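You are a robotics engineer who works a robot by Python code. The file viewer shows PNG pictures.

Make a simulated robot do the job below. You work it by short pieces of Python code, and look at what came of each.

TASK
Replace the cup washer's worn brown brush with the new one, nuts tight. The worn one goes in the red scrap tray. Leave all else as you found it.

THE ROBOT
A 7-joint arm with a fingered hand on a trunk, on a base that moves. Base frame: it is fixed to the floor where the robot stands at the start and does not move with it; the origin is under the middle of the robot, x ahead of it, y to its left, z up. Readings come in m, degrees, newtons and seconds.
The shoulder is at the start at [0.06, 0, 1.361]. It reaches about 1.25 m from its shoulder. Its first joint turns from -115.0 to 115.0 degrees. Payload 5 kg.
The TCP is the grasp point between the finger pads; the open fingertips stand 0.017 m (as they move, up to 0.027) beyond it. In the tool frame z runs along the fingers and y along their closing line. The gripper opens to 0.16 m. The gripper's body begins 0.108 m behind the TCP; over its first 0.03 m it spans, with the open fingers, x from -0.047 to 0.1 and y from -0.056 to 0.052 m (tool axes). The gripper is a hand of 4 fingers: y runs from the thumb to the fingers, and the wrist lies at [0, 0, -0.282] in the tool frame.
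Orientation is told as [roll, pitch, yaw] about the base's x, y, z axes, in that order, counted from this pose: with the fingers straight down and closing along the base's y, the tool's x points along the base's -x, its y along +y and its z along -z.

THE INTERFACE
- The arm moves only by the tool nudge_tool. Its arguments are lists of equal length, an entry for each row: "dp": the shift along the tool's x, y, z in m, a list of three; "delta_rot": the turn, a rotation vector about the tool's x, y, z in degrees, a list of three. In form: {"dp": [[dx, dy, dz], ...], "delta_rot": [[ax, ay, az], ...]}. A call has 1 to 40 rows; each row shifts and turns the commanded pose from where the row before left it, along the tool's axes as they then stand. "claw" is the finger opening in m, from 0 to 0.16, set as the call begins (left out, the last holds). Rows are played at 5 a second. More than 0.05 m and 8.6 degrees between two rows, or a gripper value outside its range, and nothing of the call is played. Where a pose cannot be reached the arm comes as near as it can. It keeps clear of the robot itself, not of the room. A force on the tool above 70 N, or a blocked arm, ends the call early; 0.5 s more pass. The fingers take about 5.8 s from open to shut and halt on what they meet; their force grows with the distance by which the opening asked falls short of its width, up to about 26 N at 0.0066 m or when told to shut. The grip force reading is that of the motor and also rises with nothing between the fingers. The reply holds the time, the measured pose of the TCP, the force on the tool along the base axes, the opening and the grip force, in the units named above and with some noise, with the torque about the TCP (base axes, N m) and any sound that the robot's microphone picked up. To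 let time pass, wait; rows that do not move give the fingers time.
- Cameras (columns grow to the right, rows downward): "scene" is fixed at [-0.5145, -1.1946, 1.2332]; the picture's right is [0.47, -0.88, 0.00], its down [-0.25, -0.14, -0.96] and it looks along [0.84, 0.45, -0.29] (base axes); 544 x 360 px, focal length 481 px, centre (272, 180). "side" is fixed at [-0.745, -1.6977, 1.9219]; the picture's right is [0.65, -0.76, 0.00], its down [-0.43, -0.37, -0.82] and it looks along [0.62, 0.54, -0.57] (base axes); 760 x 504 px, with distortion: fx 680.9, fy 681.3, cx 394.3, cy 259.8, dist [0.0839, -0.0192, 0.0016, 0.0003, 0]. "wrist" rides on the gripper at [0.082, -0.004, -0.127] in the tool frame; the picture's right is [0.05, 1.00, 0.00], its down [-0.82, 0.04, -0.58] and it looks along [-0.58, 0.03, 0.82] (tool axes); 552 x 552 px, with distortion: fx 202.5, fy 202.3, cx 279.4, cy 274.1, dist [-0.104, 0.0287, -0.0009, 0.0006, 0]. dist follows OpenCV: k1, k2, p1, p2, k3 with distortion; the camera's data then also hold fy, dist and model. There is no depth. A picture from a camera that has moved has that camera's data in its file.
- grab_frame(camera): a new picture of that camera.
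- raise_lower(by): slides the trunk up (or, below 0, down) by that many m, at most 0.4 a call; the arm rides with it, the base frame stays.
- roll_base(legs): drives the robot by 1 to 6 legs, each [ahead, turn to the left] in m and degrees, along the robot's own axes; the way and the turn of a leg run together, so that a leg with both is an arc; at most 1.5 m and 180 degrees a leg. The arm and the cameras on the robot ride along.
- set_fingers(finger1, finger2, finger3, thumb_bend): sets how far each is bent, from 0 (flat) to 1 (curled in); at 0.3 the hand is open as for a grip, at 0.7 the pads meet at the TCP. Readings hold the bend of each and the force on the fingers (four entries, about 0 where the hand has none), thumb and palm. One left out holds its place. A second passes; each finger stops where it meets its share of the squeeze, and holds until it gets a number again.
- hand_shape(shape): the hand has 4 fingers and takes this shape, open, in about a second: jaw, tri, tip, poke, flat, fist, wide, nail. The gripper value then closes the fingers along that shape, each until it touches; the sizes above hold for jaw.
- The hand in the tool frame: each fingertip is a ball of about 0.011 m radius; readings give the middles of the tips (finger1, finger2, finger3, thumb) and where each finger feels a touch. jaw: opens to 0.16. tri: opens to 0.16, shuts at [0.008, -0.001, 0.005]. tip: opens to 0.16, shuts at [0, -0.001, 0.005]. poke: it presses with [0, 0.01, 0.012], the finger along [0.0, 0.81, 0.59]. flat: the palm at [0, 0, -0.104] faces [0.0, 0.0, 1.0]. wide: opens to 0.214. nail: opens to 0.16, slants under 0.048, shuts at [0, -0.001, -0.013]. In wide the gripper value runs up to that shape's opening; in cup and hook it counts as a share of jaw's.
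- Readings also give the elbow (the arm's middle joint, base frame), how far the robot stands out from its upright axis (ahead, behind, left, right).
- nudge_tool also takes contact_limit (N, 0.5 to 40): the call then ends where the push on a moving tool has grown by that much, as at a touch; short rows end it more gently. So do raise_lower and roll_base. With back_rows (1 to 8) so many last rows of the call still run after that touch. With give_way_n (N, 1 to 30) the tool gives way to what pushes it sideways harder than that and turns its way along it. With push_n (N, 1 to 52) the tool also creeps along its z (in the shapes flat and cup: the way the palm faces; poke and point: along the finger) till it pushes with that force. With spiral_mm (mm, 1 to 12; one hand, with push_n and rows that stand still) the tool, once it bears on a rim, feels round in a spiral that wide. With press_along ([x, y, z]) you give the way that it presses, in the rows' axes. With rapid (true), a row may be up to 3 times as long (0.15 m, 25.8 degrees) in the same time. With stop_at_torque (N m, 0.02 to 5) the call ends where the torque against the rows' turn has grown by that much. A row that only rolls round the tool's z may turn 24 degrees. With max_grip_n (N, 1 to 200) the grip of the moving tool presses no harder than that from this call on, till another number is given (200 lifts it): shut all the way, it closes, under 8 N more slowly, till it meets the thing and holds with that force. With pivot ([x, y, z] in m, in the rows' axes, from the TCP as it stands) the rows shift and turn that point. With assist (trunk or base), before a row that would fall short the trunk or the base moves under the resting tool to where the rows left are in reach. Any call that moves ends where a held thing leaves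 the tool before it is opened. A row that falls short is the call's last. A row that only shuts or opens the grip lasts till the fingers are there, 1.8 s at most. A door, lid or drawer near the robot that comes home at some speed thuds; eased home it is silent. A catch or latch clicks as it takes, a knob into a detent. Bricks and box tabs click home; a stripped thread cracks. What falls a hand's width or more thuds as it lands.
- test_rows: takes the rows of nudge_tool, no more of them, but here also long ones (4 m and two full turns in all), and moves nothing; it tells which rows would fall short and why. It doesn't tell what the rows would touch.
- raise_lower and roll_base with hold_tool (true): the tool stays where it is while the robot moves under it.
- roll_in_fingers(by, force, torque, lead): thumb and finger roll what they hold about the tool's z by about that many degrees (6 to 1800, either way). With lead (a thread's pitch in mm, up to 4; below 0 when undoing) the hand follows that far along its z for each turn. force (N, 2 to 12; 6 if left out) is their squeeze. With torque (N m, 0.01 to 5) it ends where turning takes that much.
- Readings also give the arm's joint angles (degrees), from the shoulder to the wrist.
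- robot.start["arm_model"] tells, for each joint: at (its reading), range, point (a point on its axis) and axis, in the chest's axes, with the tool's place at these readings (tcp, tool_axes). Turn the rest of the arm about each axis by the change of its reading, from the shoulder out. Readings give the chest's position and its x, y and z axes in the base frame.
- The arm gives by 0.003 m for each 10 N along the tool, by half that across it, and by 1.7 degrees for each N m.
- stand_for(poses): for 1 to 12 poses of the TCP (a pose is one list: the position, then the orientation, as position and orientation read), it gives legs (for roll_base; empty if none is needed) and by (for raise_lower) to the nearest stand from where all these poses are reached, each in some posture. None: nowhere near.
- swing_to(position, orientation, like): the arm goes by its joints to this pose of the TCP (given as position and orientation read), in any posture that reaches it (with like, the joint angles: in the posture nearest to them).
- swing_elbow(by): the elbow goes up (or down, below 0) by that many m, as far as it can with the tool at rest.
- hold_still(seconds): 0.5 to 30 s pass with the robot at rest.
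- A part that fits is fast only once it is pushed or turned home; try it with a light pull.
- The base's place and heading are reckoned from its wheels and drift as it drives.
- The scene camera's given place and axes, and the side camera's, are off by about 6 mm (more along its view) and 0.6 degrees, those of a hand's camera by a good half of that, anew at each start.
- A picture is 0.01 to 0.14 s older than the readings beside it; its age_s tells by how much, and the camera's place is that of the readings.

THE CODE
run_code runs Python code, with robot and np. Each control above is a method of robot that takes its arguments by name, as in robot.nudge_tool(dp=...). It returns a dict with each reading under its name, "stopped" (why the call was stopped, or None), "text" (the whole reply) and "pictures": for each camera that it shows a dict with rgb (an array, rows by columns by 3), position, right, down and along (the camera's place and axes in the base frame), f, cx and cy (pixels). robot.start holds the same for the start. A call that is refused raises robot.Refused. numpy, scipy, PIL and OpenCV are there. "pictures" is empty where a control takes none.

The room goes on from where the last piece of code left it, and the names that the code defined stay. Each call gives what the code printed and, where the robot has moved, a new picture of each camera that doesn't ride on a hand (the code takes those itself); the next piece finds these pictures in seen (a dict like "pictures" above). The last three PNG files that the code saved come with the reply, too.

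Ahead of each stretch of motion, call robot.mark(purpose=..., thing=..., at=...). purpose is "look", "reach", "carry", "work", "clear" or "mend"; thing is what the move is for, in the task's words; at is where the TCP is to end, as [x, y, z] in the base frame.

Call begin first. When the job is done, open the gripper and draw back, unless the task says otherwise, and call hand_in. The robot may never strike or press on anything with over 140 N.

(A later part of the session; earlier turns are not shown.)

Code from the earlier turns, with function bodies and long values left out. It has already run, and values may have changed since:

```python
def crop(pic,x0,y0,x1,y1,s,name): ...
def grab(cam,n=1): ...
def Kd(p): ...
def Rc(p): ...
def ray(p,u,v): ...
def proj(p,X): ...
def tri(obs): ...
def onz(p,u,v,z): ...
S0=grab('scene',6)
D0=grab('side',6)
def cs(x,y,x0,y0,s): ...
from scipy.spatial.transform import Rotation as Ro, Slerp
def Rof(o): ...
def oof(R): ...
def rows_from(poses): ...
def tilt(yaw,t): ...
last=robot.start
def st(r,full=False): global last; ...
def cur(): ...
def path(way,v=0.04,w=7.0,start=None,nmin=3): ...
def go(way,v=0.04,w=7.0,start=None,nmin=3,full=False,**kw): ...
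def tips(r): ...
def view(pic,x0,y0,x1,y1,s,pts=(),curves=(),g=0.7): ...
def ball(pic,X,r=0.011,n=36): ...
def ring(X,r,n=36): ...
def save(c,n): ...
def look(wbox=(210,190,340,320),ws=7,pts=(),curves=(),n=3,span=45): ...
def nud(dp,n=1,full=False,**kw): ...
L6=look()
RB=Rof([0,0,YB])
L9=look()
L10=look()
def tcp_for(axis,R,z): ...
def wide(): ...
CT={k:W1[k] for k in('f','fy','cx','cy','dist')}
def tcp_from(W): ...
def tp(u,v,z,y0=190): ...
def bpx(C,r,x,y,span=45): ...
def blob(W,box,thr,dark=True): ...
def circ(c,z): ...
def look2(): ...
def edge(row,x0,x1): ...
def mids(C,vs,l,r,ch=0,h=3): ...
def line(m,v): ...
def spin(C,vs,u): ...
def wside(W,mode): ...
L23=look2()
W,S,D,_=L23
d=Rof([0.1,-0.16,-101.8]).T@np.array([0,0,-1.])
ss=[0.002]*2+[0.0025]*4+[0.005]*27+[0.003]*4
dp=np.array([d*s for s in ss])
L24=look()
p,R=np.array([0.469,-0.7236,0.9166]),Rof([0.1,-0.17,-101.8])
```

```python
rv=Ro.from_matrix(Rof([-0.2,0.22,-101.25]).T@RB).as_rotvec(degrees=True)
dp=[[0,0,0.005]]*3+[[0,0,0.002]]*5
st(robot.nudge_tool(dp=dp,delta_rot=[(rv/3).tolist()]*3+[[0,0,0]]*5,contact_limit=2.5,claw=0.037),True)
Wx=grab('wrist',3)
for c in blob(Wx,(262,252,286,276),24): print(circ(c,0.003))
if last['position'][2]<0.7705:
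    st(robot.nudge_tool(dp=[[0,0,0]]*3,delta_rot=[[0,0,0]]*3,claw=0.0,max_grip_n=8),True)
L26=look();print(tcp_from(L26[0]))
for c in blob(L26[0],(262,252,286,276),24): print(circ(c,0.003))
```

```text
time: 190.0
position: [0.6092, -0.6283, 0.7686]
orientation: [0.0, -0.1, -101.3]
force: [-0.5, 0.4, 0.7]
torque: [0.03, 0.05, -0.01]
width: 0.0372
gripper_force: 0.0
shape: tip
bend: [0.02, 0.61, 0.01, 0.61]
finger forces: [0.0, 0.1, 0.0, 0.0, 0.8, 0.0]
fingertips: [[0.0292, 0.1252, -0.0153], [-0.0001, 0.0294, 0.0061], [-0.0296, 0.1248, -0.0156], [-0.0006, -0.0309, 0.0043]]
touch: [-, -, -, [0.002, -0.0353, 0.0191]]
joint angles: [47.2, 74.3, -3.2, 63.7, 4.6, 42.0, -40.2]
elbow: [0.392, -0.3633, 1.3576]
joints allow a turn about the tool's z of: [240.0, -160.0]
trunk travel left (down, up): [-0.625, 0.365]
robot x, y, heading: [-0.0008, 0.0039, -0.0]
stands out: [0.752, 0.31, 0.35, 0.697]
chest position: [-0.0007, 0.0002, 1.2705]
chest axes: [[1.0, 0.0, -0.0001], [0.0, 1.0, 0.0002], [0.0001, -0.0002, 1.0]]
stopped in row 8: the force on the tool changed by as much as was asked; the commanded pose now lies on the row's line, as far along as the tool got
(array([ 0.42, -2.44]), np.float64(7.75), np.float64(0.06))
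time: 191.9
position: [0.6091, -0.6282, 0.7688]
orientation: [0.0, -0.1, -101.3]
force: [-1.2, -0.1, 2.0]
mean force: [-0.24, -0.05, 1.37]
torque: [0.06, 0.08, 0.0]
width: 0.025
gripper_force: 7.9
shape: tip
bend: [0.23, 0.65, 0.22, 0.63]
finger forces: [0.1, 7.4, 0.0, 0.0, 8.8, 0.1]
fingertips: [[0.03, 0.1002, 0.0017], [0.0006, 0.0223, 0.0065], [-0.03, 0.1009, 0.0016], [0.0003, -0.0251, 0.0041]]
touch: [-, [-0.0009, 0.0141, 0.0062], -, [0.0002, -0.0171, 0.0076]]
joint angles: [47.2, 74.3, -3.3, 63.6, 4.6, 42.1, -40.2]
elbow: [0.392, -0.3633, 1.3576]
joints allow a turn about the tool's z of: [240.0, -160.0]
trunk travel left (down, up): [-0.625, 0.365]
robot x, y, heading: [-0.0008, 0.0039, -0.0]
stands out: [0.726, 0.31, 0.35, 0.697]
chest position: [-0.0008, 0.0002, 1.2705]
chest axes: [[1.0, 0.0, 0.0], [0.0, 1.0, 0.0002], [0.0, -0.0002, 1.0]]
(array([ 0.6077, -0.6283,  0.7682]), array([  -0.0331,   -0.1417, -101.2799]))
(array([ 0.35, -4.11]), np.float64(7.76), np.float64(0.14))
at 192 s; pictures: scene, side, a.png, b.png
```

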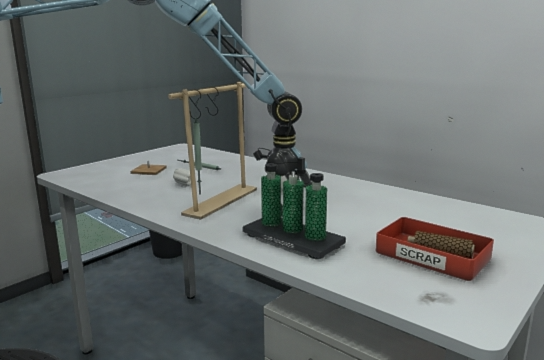

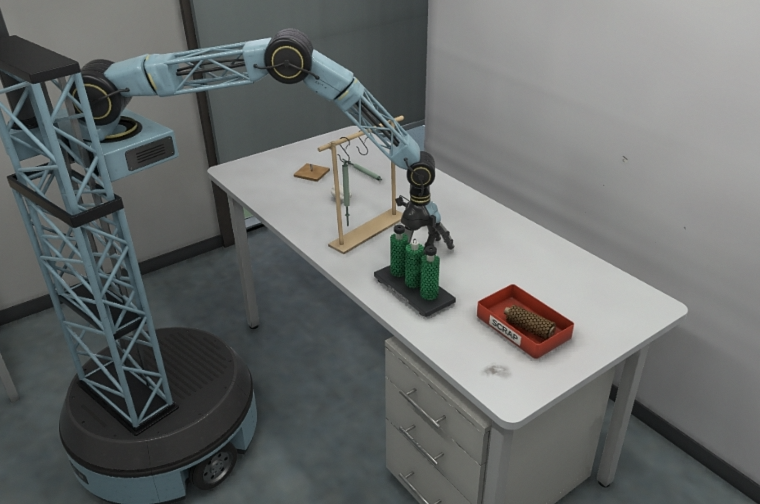

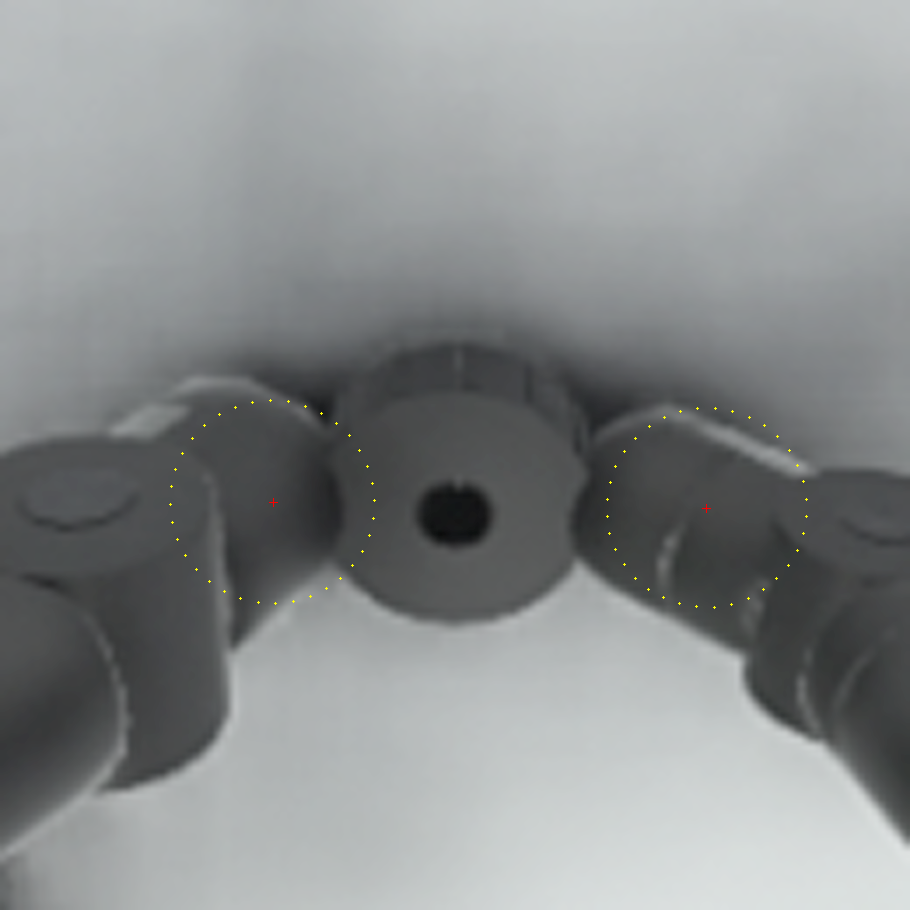

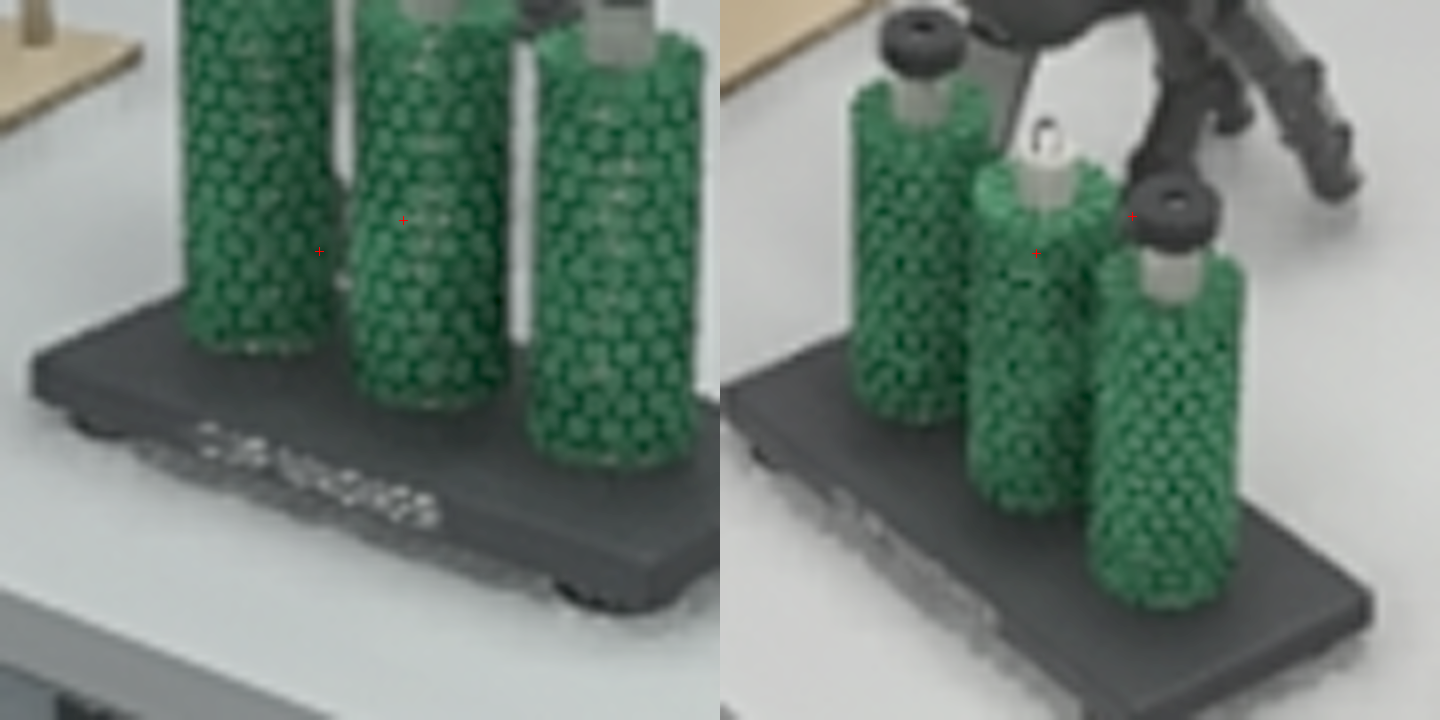

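```python
robot.mark(purpose='carry',thing="the nut",at=[0.4679,-0.7213,0.938])
p,R=np.array([0.6087,-0.6283,0.7683]),Rof([0,-0.11,-101.3]);RZ=Rof([0,0,0])
a=[(p+[0,0,dz],R) for dz in (0,0.003,0.009,0.018)]
b=path([(p+[0,0,0.07],R),([0.603,-0.634,0.92],Rof([0,0,-93])),([0.55,-0.668,0.99],Rof([0,0,-55])),([0.478,-0.715,0.988],Rof([0,0,-8])),([0.4679,-0.7213,0.956],RZ)],v=0.028,w=8,start=a[-1])
rows=rows_from(a+b[1:]);t=robot.test_rows(**rows)['text'];print(len(rows['dp']),t)
if t.startswith('every'):
    st(robot.nudge_tool(**rows),True)
    L27=look(wbox=(170,180,380,310),ws=6,n=6,span=30);print(tcp_from(L27[0]))
    for c in blob(L27[0],(262,252,286,276),24): print(circ(c,0.003))
```

```text
23 every row is in reach
fingertips at the last pose, as now bent (base frame): [[0.438, -0.621, 0.954], [0.467, -0.699, 0.95], [0.498, -0.62, 0.954], [0.467, -0.746, 0.952]]
Traceback (most recent call last):
  File "code37", line 8, in <module>
    st(robot.nudge_tool(**rows),True)
       ~~~~~~~~~~~~~~~~^^^^^^^^
Refused: row 13 steps farther than a row can; nothing moved
at 192 s; pictures: scene, side
```

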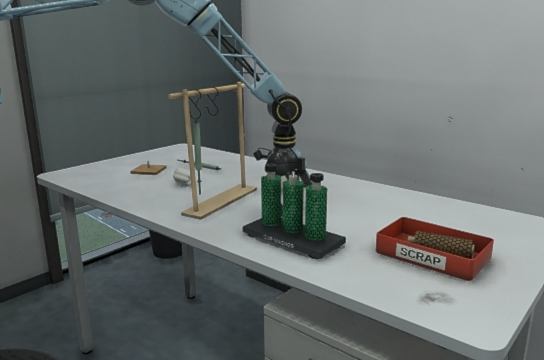

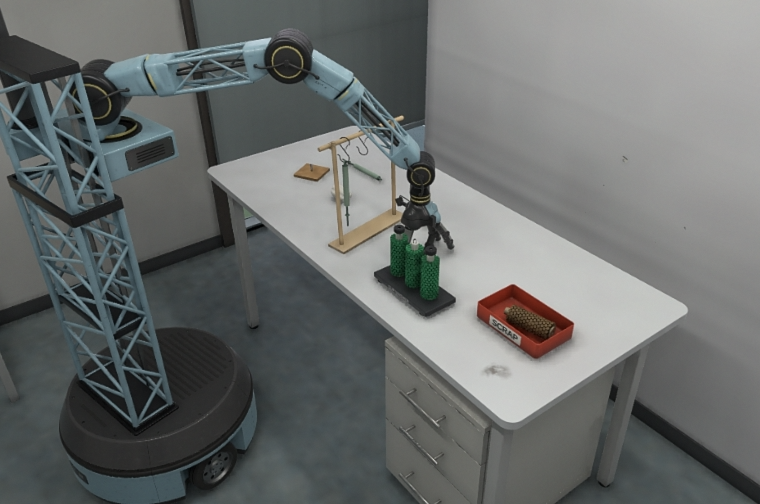

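```python
b=path([(p+[0,0,0.07],R),([0.603,-0.634,0.92],Rof([0,0,-93])),([0.55,-0.668,0.99],Rof([0,0,-55])),([0.478,-0.715,0.988],Rof([0,0,-8])),([0.4679,-0.7213,0.956],RZ)],v=0.026,w=6.5,start=a[-1])
rows=rows_from(a+b[1:]);print(len(rows['dp']),np.linalg.norm(rows['delta_rot'],axis=1).max())
st(robot.nudge_tool(**rows),True)
L27=look(wbox=(170,180,380,310),ws=6,n=6,span=30);print(tcp_from(L27[0]))
for c in blob(L27[0],(262,252,286,276),24): print(circ(c,0.003))
```

```text
26 7.263932400876707
time: 197.6
position: [0.4681, -0.7199, 0.9552]
orientation: [0.2, -0.1, -0.3]
force: [-0.7, 0.2, -0.2]
torque: [-0.05, -0.01, -0.01]
width: 0.0243
gripper_force: 8.4
shape: tip
bend: [0.27, 0.65, 0.23, 0.64]
finger forces: [0.0, 7.5, 0.0, 0.0, 7.4, 0.1]
fingertips: [[0.0295, 0.0944, 0.0056], [0.0006, 0.0223, 0.0065], [-0.0299, 0.0988, 0.0034], [0.0003, -0.0251, 0.0041]]
touch: [-, [0.0006, 0.013, 0.0063], -, [0.0001, -0.0152, 0.0041]]
joint angles: [71.2, 59.4, 19.1, 71.9, -20.7, 52.1, -137.8]
elbow: [0.2216, -0.4219, 1.4907]
joints allow a turn about the tool's z of: [350.0, -50.0]
trunk travel left (down, up): [-0.625, 0.365]
robot x, y, heading: [-0.0008, 0.0039, -0.0]
stands out: [0.535, 0.31, 0.35, 0.799]
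chest position: [-0.001, 0.0003, 1.2705]
chest axes: [[1.0, 0.0, 0.0002], [0.0, 1.0, 0.0001], [-0.0002, -0.0001, 1.0]]
(array([ 0.4671, -0.7195,  0.9559]), array([ 0.1489, -0.1332, -0.3443]))
(array([ 0.27, -3.86]), np.float64(8.01), np.float64(0.21))
at 198 s; pictures: scene, side, a.png, b.png
```

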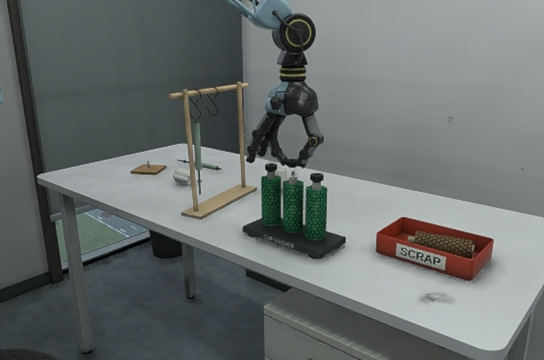

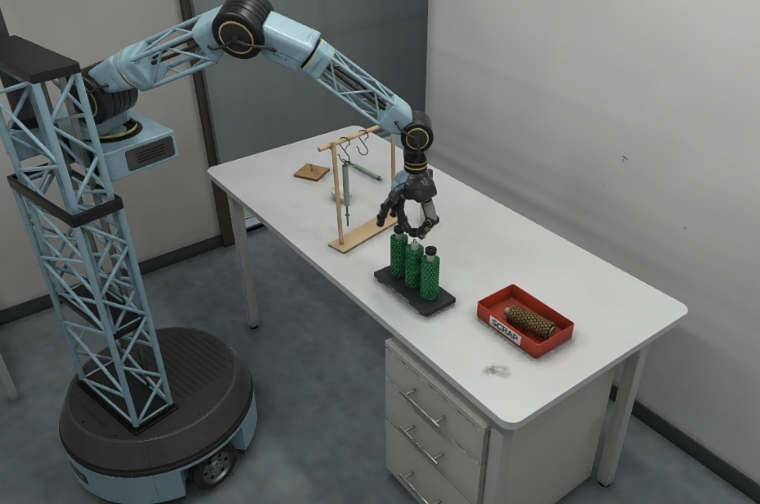

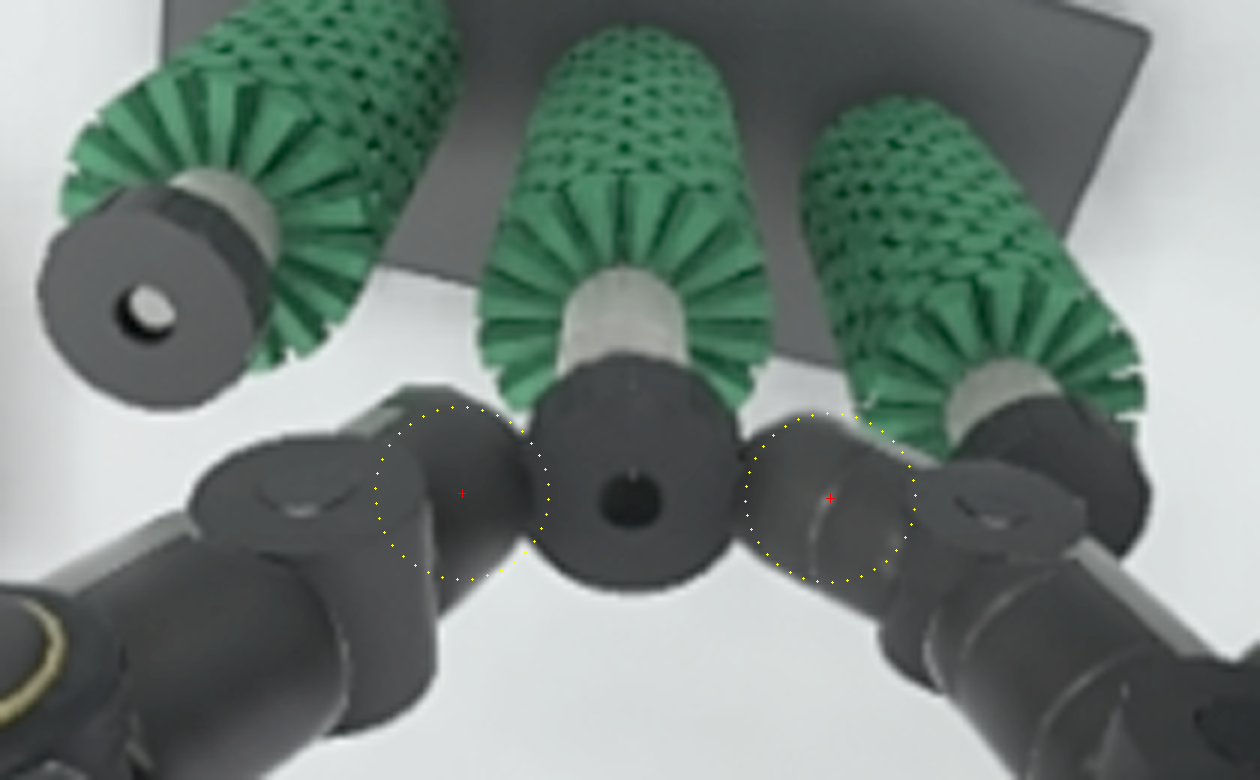

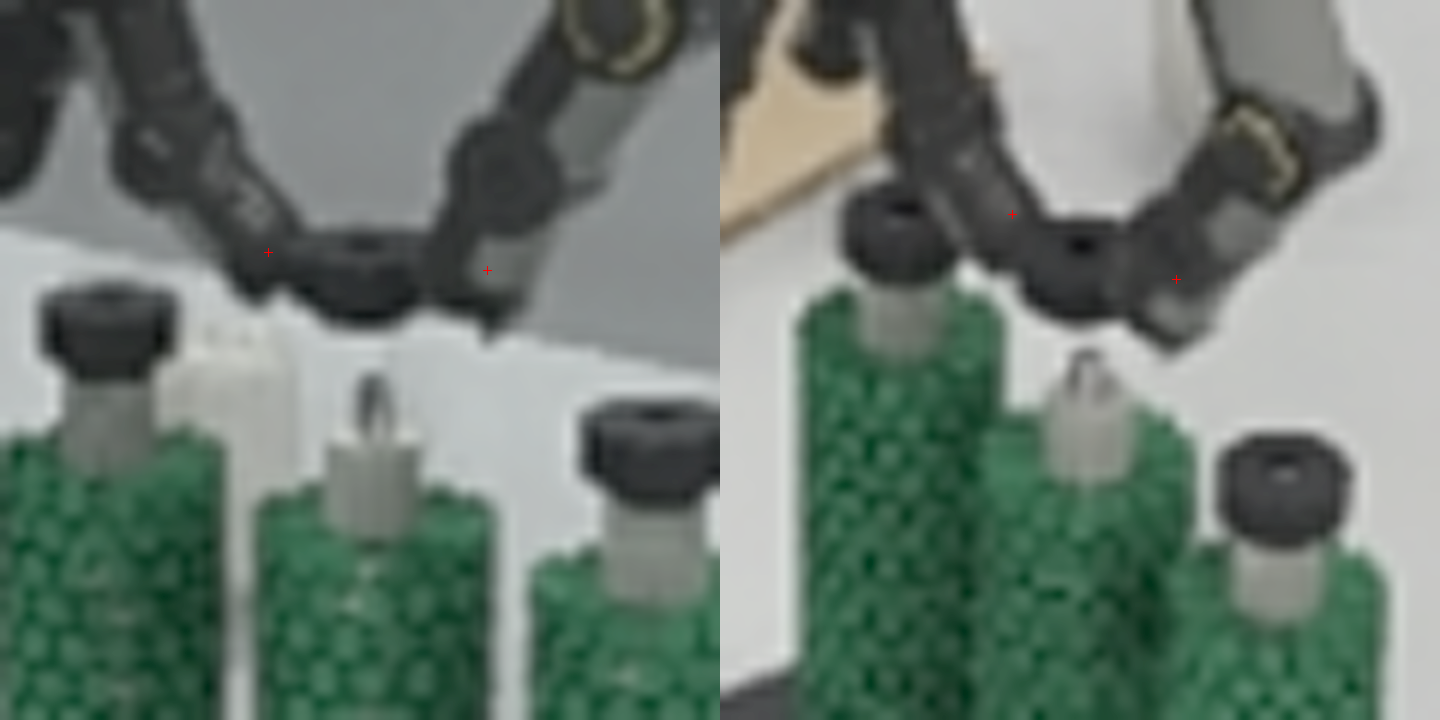

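```python
q=lambda u,v,z: onz(CT,*cs(u,v,170,180,6),z)
zt=0.9556-0.930
Rn=q(146,313,zt);print('R nut',Rn,'-> M',Rn+Rof([0.17,-0.12,-0.3]).T@np.array([0.0133,0.0652,0]))
print('core',(q(560,345,0.046)+q(686,350,0.046))/2)
print('core front foot',q(625,267,0.9556-0.898),'ref L11',tp(459,262,0.9458-0.898),'ref L18',tp(463,291,0.019+0.017), 'ref L19',tp(463,352,0.0025+0.017))
print('bristle ring',(q(478,310,0.058)+q(773,322,0.058))/2)
print('spacing L11',tp(439,858,0.0158),tp(455,440,0.019))
print('spacing L4',onz(CT,*cs(488,256,190,120,6),0.058),onz(CT,*cs(475,697,190,120,6),0.058),onz(CT,*cs(467,1010,190,120,6),0.058))
```

```text
R nut [ 0.0133 -0.0712  0.0256] -> M [ 0.0003 -0.006   0.0258]
core [ 0.0014 -0.006   0.046 ]
core front foot [ 0.01   -0.0063  0.0576] ref L11 [ 0.0111 -0.0048  0.0478] ref L18 [ 0.0122 -0.0041  0.036 ] ref L19 [ 0.0118 -0.0039  0.0195]
bristle ring [ 0.0015 -0.0058  0.058 ]
spacing L11 [-0.0656 -0.004   0.0158] [ 0.0007 -0.0043  0.019 ]
spacing L4 [ 0.0637 -0.0106  0.058 ] [-0.0025 -0.0108  0.058 ] [-0.069  -0.0109  0.058 ]
at 198 s; pictures: none, as the robot has not moved
```

```python
dp=[[-0.0001,-0.00095,0.003]]*2+[[0,0,0.0015]]*11
st(robot.nudge_tool(dp=dp,delta_rot=[[0,0,0]]*len(dp),contact_limit=2.5),True)
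L28=look(wbox=(170,180,380,310),ws=6,n=6,span=30);print(tcp_from(L28[0]))
for c in blob(L28[0],(262,252,286,276),24): print(circ(c,0.003))
```

```text
time: 200.4
position: [0.4675, -0.7213, 0.9385]
orientation: [0.2, -0.1, -0.3]
force: [1.1, 0.6, -0.7]
torque: [-0.01, 0.0, 0.0]
width: 0.024
gripper_force: 8.5
shape: tip
bend: [0.27, 0.64, 0.23, 0.64]
finger forces: [0.0, 7.9, 0.0, 0.0, 6.7, 0.0]
fingertips: [[0.0295, 0.0944, 0.0056], [0.0006, 0.0223, 0.0065], [-0.0299, 0.0988, 0.0034], [0.0003, -0.0251, 0.0041]]
touch: [-, [-0.0005, 0.014, 0.0057], -, [0.0004, -0.0143, 0.0041]]
joint angles: [71.0, 60.9, 18.8, 71.2, -21.0, 51.3, -137.8]
elbow: [0.2207, -0.4276, 1.4778]
joints allow a turn about the tool's z of: [350.0, -50.0]
trunk travel left (down, up): [-0.625, 0.365]
robot x, y, heading: [-0.0008, 0.0039, -0.0]
stands out: [0.535, 0.31, 0.35, 0.802]
chest position: [-0.0005, 0.0001, 1.2705]
chest axes: [[1.0, 0.0002, -0.0002], [-0.0002, 1.0, 0.0002], [0.0002, -0.0002, 1.0]]
stopped in row 12: the force on the tool changed by as much as was asked; the commanded pose now lies on the row's line, as far along as the tool got
(array([ 0.4674, -0.721 ,  0.9362]), array([ 0.1373, -0.1198, -0.405 ]))
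(array([ 0.24, -3.74]), np.float64(8.32), np.float64(0.11))
at 200 s; pictures: scene, side, a.png, b.png
```

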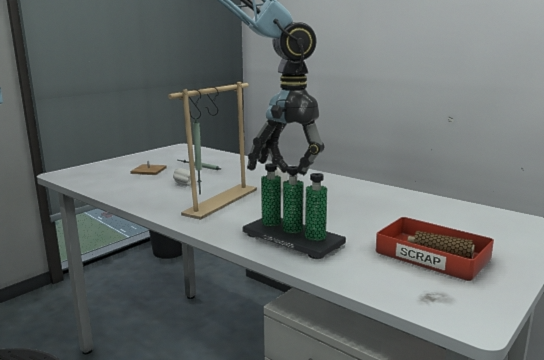

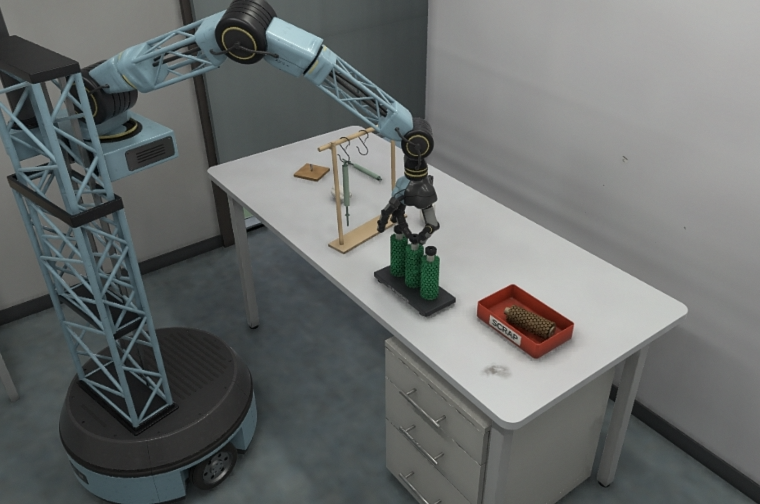

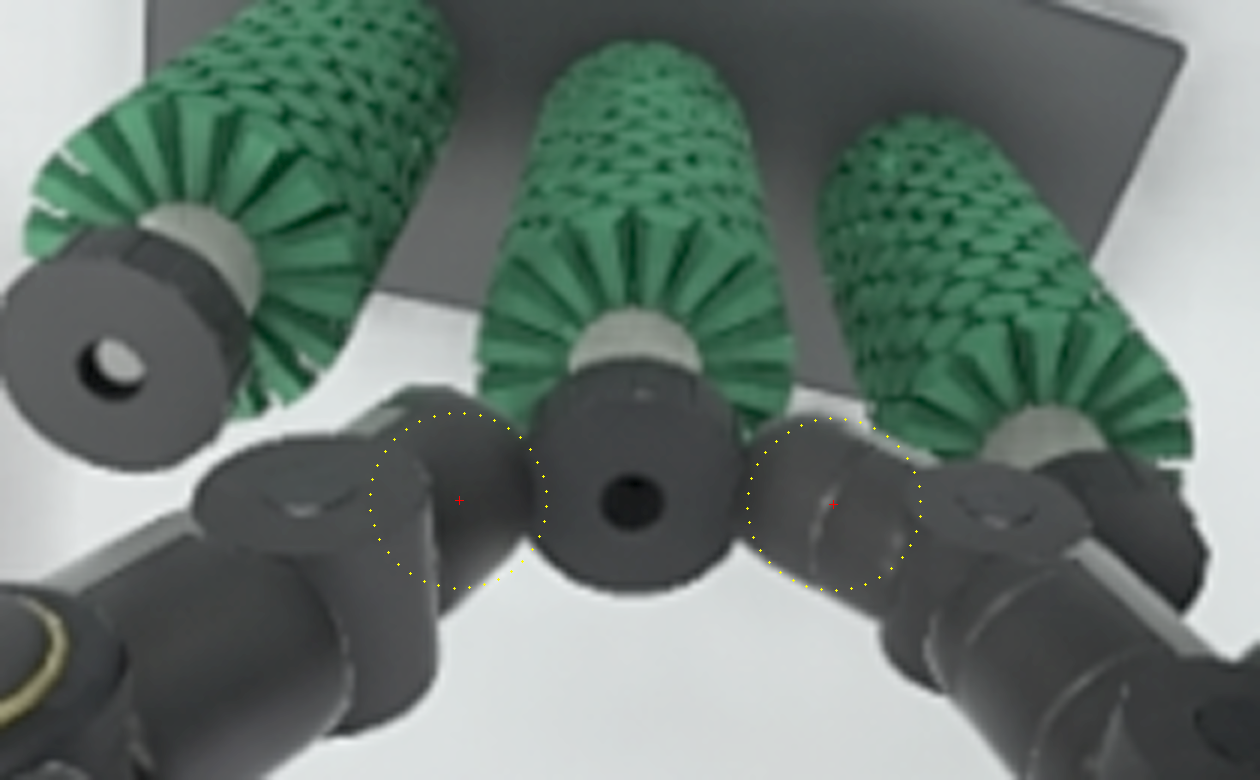

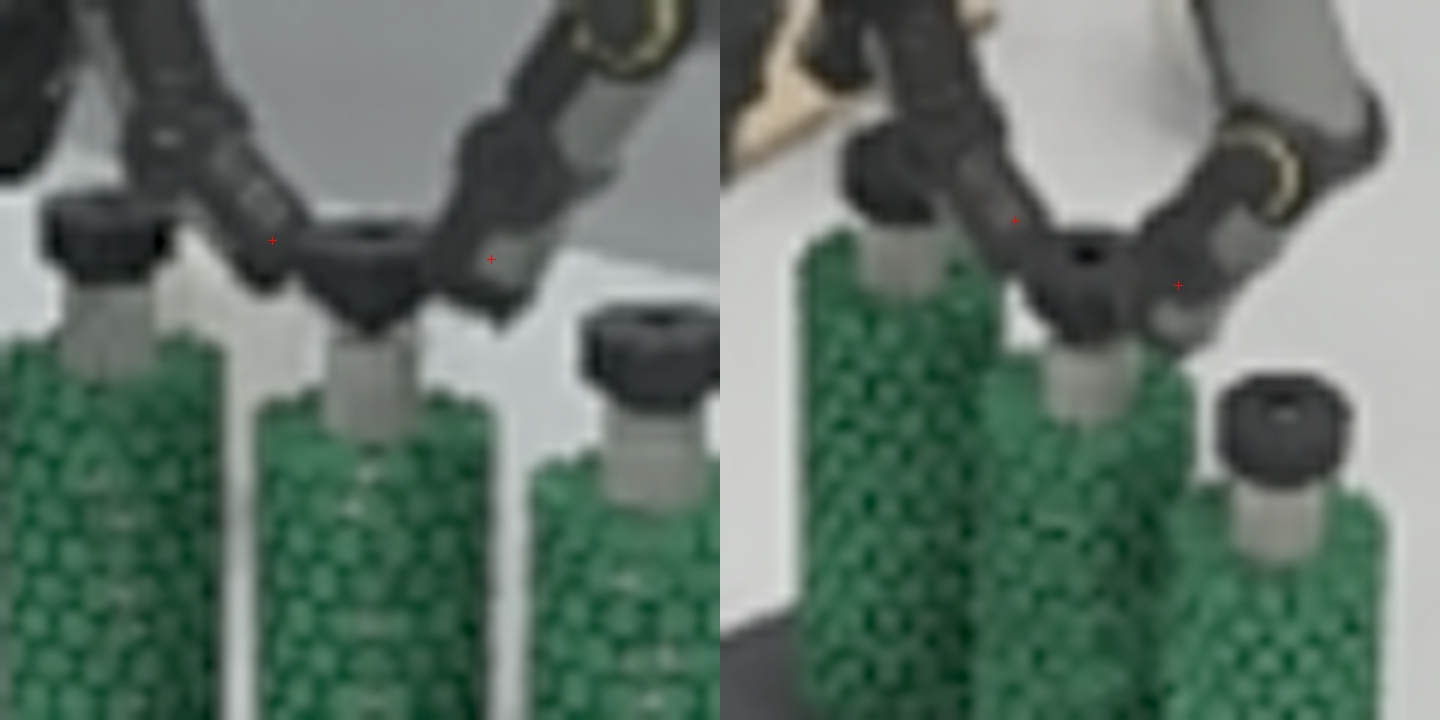

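```python
robot.mark(purpose='work',thing="the nut",at=[0.468,-0.722,0.931])
an=[8,14]+[20]*13+[12,6]
st(robot.nudge_tool(dp=[[0,0,0]]*len(an),delta_rot=[[0,0,a] for a in an],pivot=[-0.0003,-0.0006,0],push_n=2.5,stop_at_torque=0.15),True)
L29=look(wbox=(170,180,380,330),ws=6,n=6,span=30);print(tcp_from(L29[0]))
for c in blob(L29[0],(262,252,286,276),24): print(circ(c,0.003))
```

```text
time: 206.0
position: [0.4672, -0.7227, 0.9351]
orientation: [0.0, 0.0, 59.8]
force: [3.9, 2.3, 1.5]
torque: [0.01, -0.03, 0.02]
width: 0.0245
gripper_force: 8.5
shape: tip
bend: [0.27, 0.65, 0.23, 0.63]
finger forces: [0.1, 7.2, 0.0, 0.0, 8.9, 0.0]
fingertips: [[0.0295, 0.0944, 0.0056], [0.0006, 0.0223, 0.0065], [-0.0299, 0.0988, 0.0034], [0.0003, -0.0251, 0.0041]]
touch: [-, [0.0, 0.0145, 0.0061], -, [-0.0002, -0.0155, 0.0039]]
joint angles: [38.3, 67.4, -42.5, 71.3, 47.1, 58.6, 123.3]
elbow: [0.4136, -0.3174, 1.4335]
joints allow a turn about the tool's z of: [50.0, -350.0]
trunk travel left (down, up): [-0.625, 0.365]
robot x, y, heading: [-0.0008, 0.0039, -0.0]
stands out: [0.544, 0.31, 0.35, 0.822]
chest position: [-0.0006, 0.0003, 1.2705]
chest axes: [[1.0, 0.0, -0.0001], [0.0, 1.0, 0.0], [0.0001, 0.0, 1.0]]
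(array([ 0.4666, -0.7235,  0.9354]), array([-0.0789, -0.0994, 59.6767]))
(array([-0.65, -3.75]), np.float64(7.94), np.float64(0.37))
at 206 s; pictures: scene, side, a.png, b.png
```

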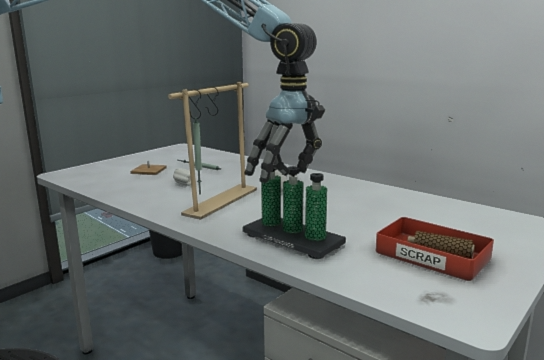

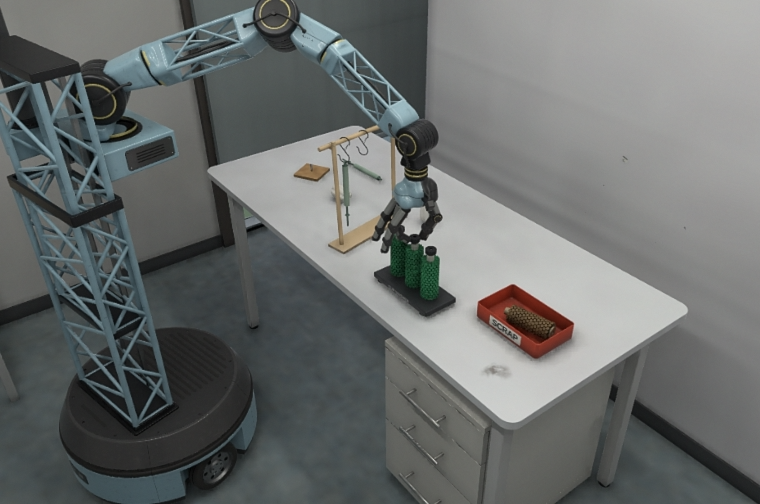

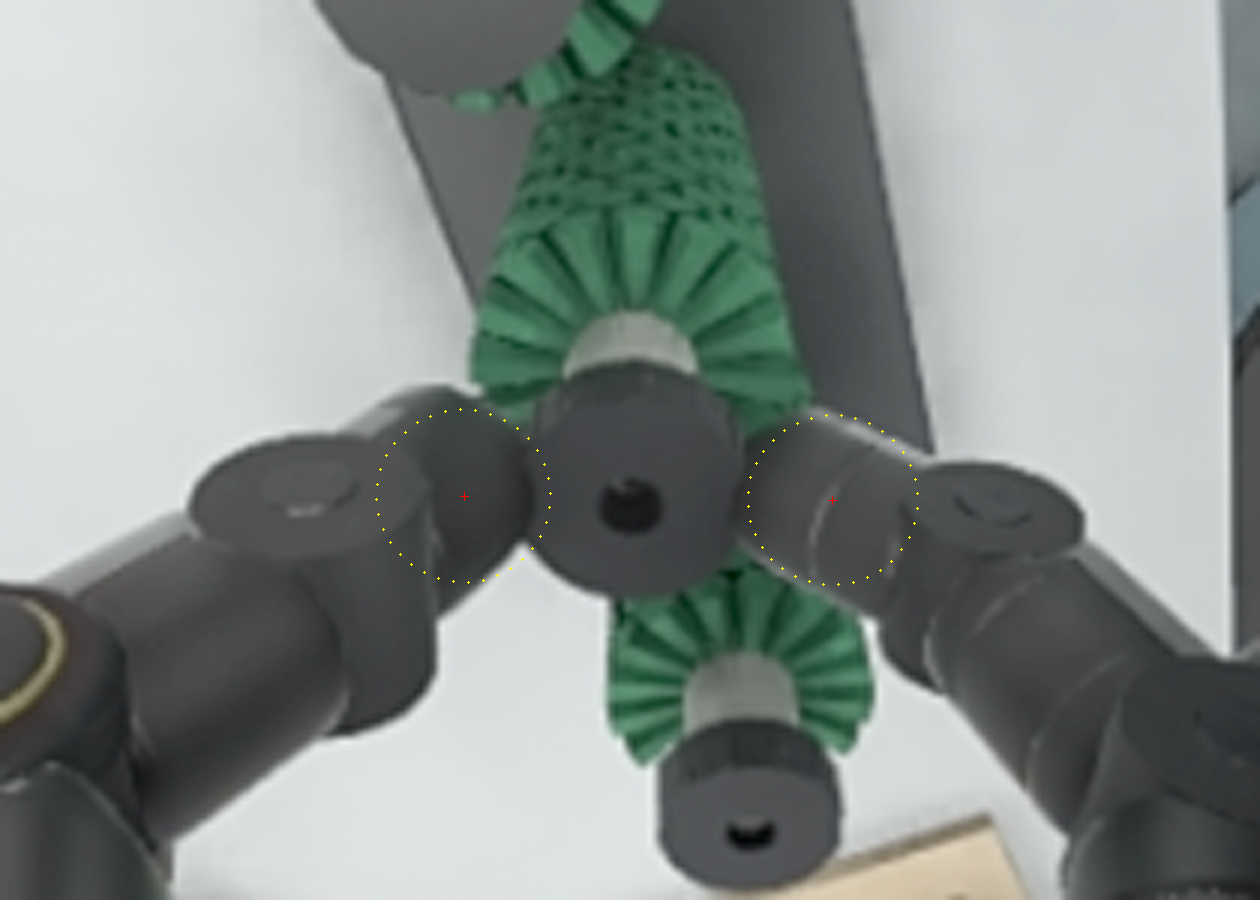

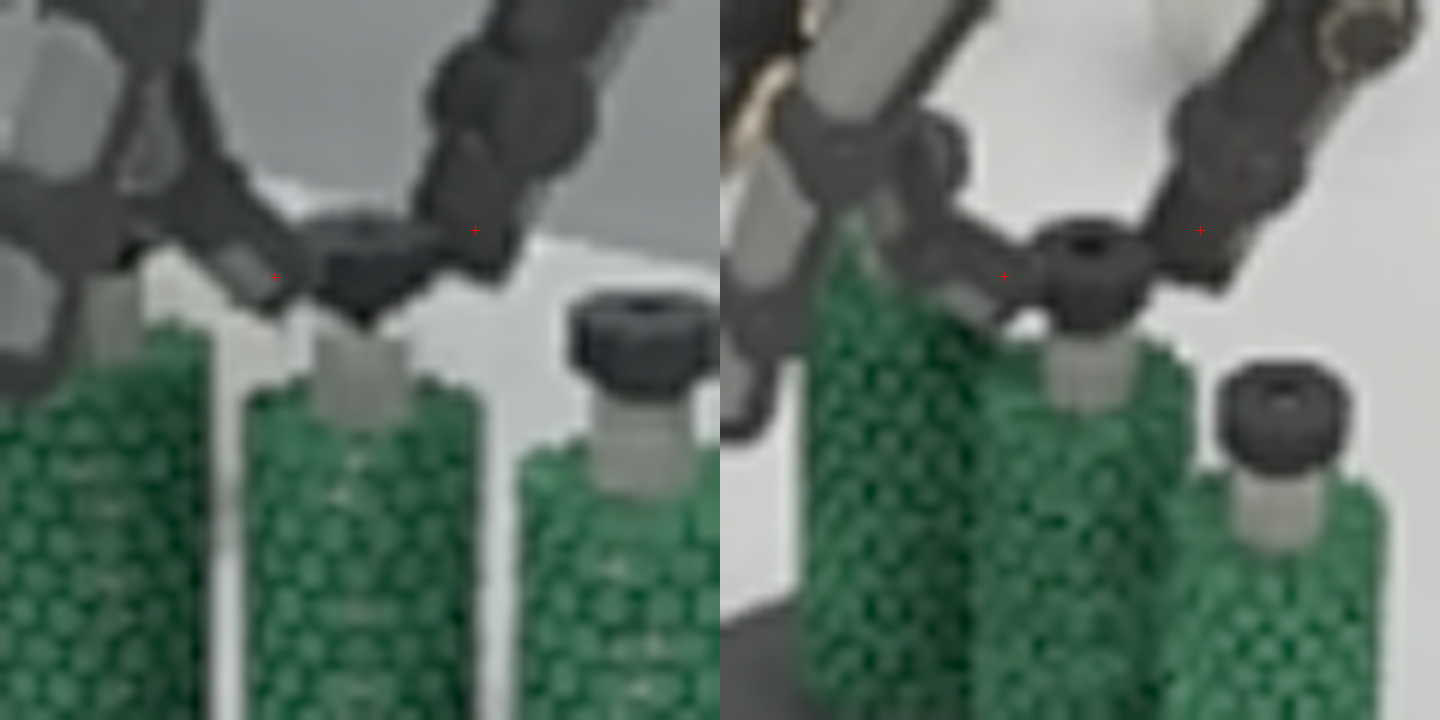

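```python
PV=[-0.0001,-0.0006,0]
def ramp(total,step=23):
    n=int(np.ceil(abs(total)/step))+1;w=np.ones(n);w[0]=w[-1]=0.5;return (w/w.sum()*total).tolist()
def back(total=300,shift=(0,0,0)):
    an=ramp(-total);s=Rof(last['orientation']).T@np.array(shift,float)
    st(robot.nudge_tool(dp=[[0,0,0]],delta_rot=[[0,0,0]],claw=0.036))
    return st(robot.nudge_tool(dp=[s.tolist()]+[[0,0,0]]*(len(an)-1),delta_rot=[[0,0,a] for a in an],pivot=PV))
def fwd(total=300,grip=8,tq=0.12,step=20,push=2.0):
    st(robot.nudge_tool(dp=[[0,0,0]]*3,delta_rot=[[0,0,0]]*3,claw=0.0,max_grip_n=grip))
    an=ramp(total,step)
    return st(robot.nudge_tool(dp=[[0,0,0]]*len(an),delta_rot=[[0,0,a] for a in an],pivot=PV,push_n=push,stop_at_torque=tq))
def height():
    S=grab('scene',8);D=grab('side',8)
    print(S['rgb'][163:181,291:295].astype(float).mean((1,2)).round(0));print(D['rgb'][230:248,413:416].astype(float).mean((1,2)).round(0));return S,D
for L in ((0,S0,D0),L6,L28,L29): print(L[1]['rgb'][163:181,291:295].astype(float).mean((1,2)).round(0),L[2]['rgb'][230:248,413:416].astype(float).mean((1,2)).round(0))
back(shift=(0.0008,0.0005,-0.0013));fwd()
L30=look(wbox=(170,180,380,330),ws=6,n=6,span=30);print(tcp_from(L30[0]));height();
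```

```text
[109. 110. 148. 185. 190.  87.  31.  61.  43.  27.  27.  27.  26.  22.  51.  59.  63.  60.] [181. 183. 184. 187. 173.  90.  53.  22.  31.  58.  55.  32.  27.  26.  42.  71.  70.  71.]
[110. 115. 138.  68.  28.  50.  38.  27.  27.  27.  27.  21.  25.  40.  67.  71.  66.  62.] [178. 179. 183. 145.  46.  25.  14.  38.  41.  33.  25.  25.  25.  35.  53.  75.  73.  72.]
[110. 114. 126.  61.  24.  48.  32.  21.  21.  22.  20.  17.  34.  58.  88.  89.  88.  82.] [175. 177. 183. 135.  43.  21.  13.  36.  37.  30.  23.  23.  21.  29.  67.  97.  98.  90.]
[110. 113. 128.  87.  44.  37.  43.  25.  21.  22.  21.  18.  36.  75.  94.  90.  87.  80.] [185. 186. 191. 172.  51.  30.  13.  30.  40.  34.  26.  25.  24.  27.  64.  92.  93.  85.]
{'time': 208.4, 'position': [0.4671, -0.7229, 0.9349], 'orientation': [-0.1, 0.0, 59.8], 'force': [-0.5, 0.8, -0.4], 'torque': [-0.02, 0.0, 0.0], 'width': 0.0352, 'gripper_force': 0.1, 'stopped': None} {'mean force': [0.65, 0.33, 0.43], "joints allow a turn about the tool's z of": [50.0, -350.0]}
{'time': 212.0, 'position': [0.4686, -0.7218, 0.9348], 'orientation': [-0.2, 0.1, 0.1], 'force': [-1.2, -0.2, -1.3], 'torque': [-0.02, -0.02, -0.01], 'width': 0.0352, 'gripper_force': 0.0, 'stopped': None} {"joints allow a turn about the tool's z of": [350.0, -50.0]}
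{'time': 213.7, 'position': [0.4687, -0.7222, 0.9346], 'orientation': [-0.2, 0.0, -0.2], 'force': [0.6, -0.6, 0.6], 'torque': [-0.02, 0.01, -0.03], 'width': 0.0258, 'gripper_force': 7.8, 'stopped': None} {'mean force': [0.06, -0.01, 0.12], 'touch': [None, [0.0006, 0.0141, 0.0056], None, [-0.0006, -0.0154, 0.004]], "joints allow a turn about the tool's z of": [350.0, -50.0]}
{'time': 219.4, 'position': [0.4664, -0.7226, 0.9314], 'orientation': [-0.3, -0.2, 59.6], 'force': [0.9, -1.1, 1.5], 'torque': [0.03, -0.01, 0.04], 'width': 0.0252, 'gripper_force': 7.8, 'stopped': None} {'touch': [None, [0.001, 0.0142, 0.0058], None, [-0.0021, -0.0148, 0.0047]], "joints allow a turn about the tool's z of": [50.0, -350.0]}
(array([ 0.4663, -0.7207,  0.9308]), array([-0.1567, -0.1637, 59.6086]))
[110. 110. 133. 144.  68.  28.  52.  33.  19.  20.  20.  17.  24.  67.  78.  75.  73.  71.]
[184. 186. 188. 182.  93.  37.  16.  18.  40.  38.  28.  24.  23.  26.  64.  98.  99.  93.]
at 219 s; pictures: scene, side, a.png, b.png
```

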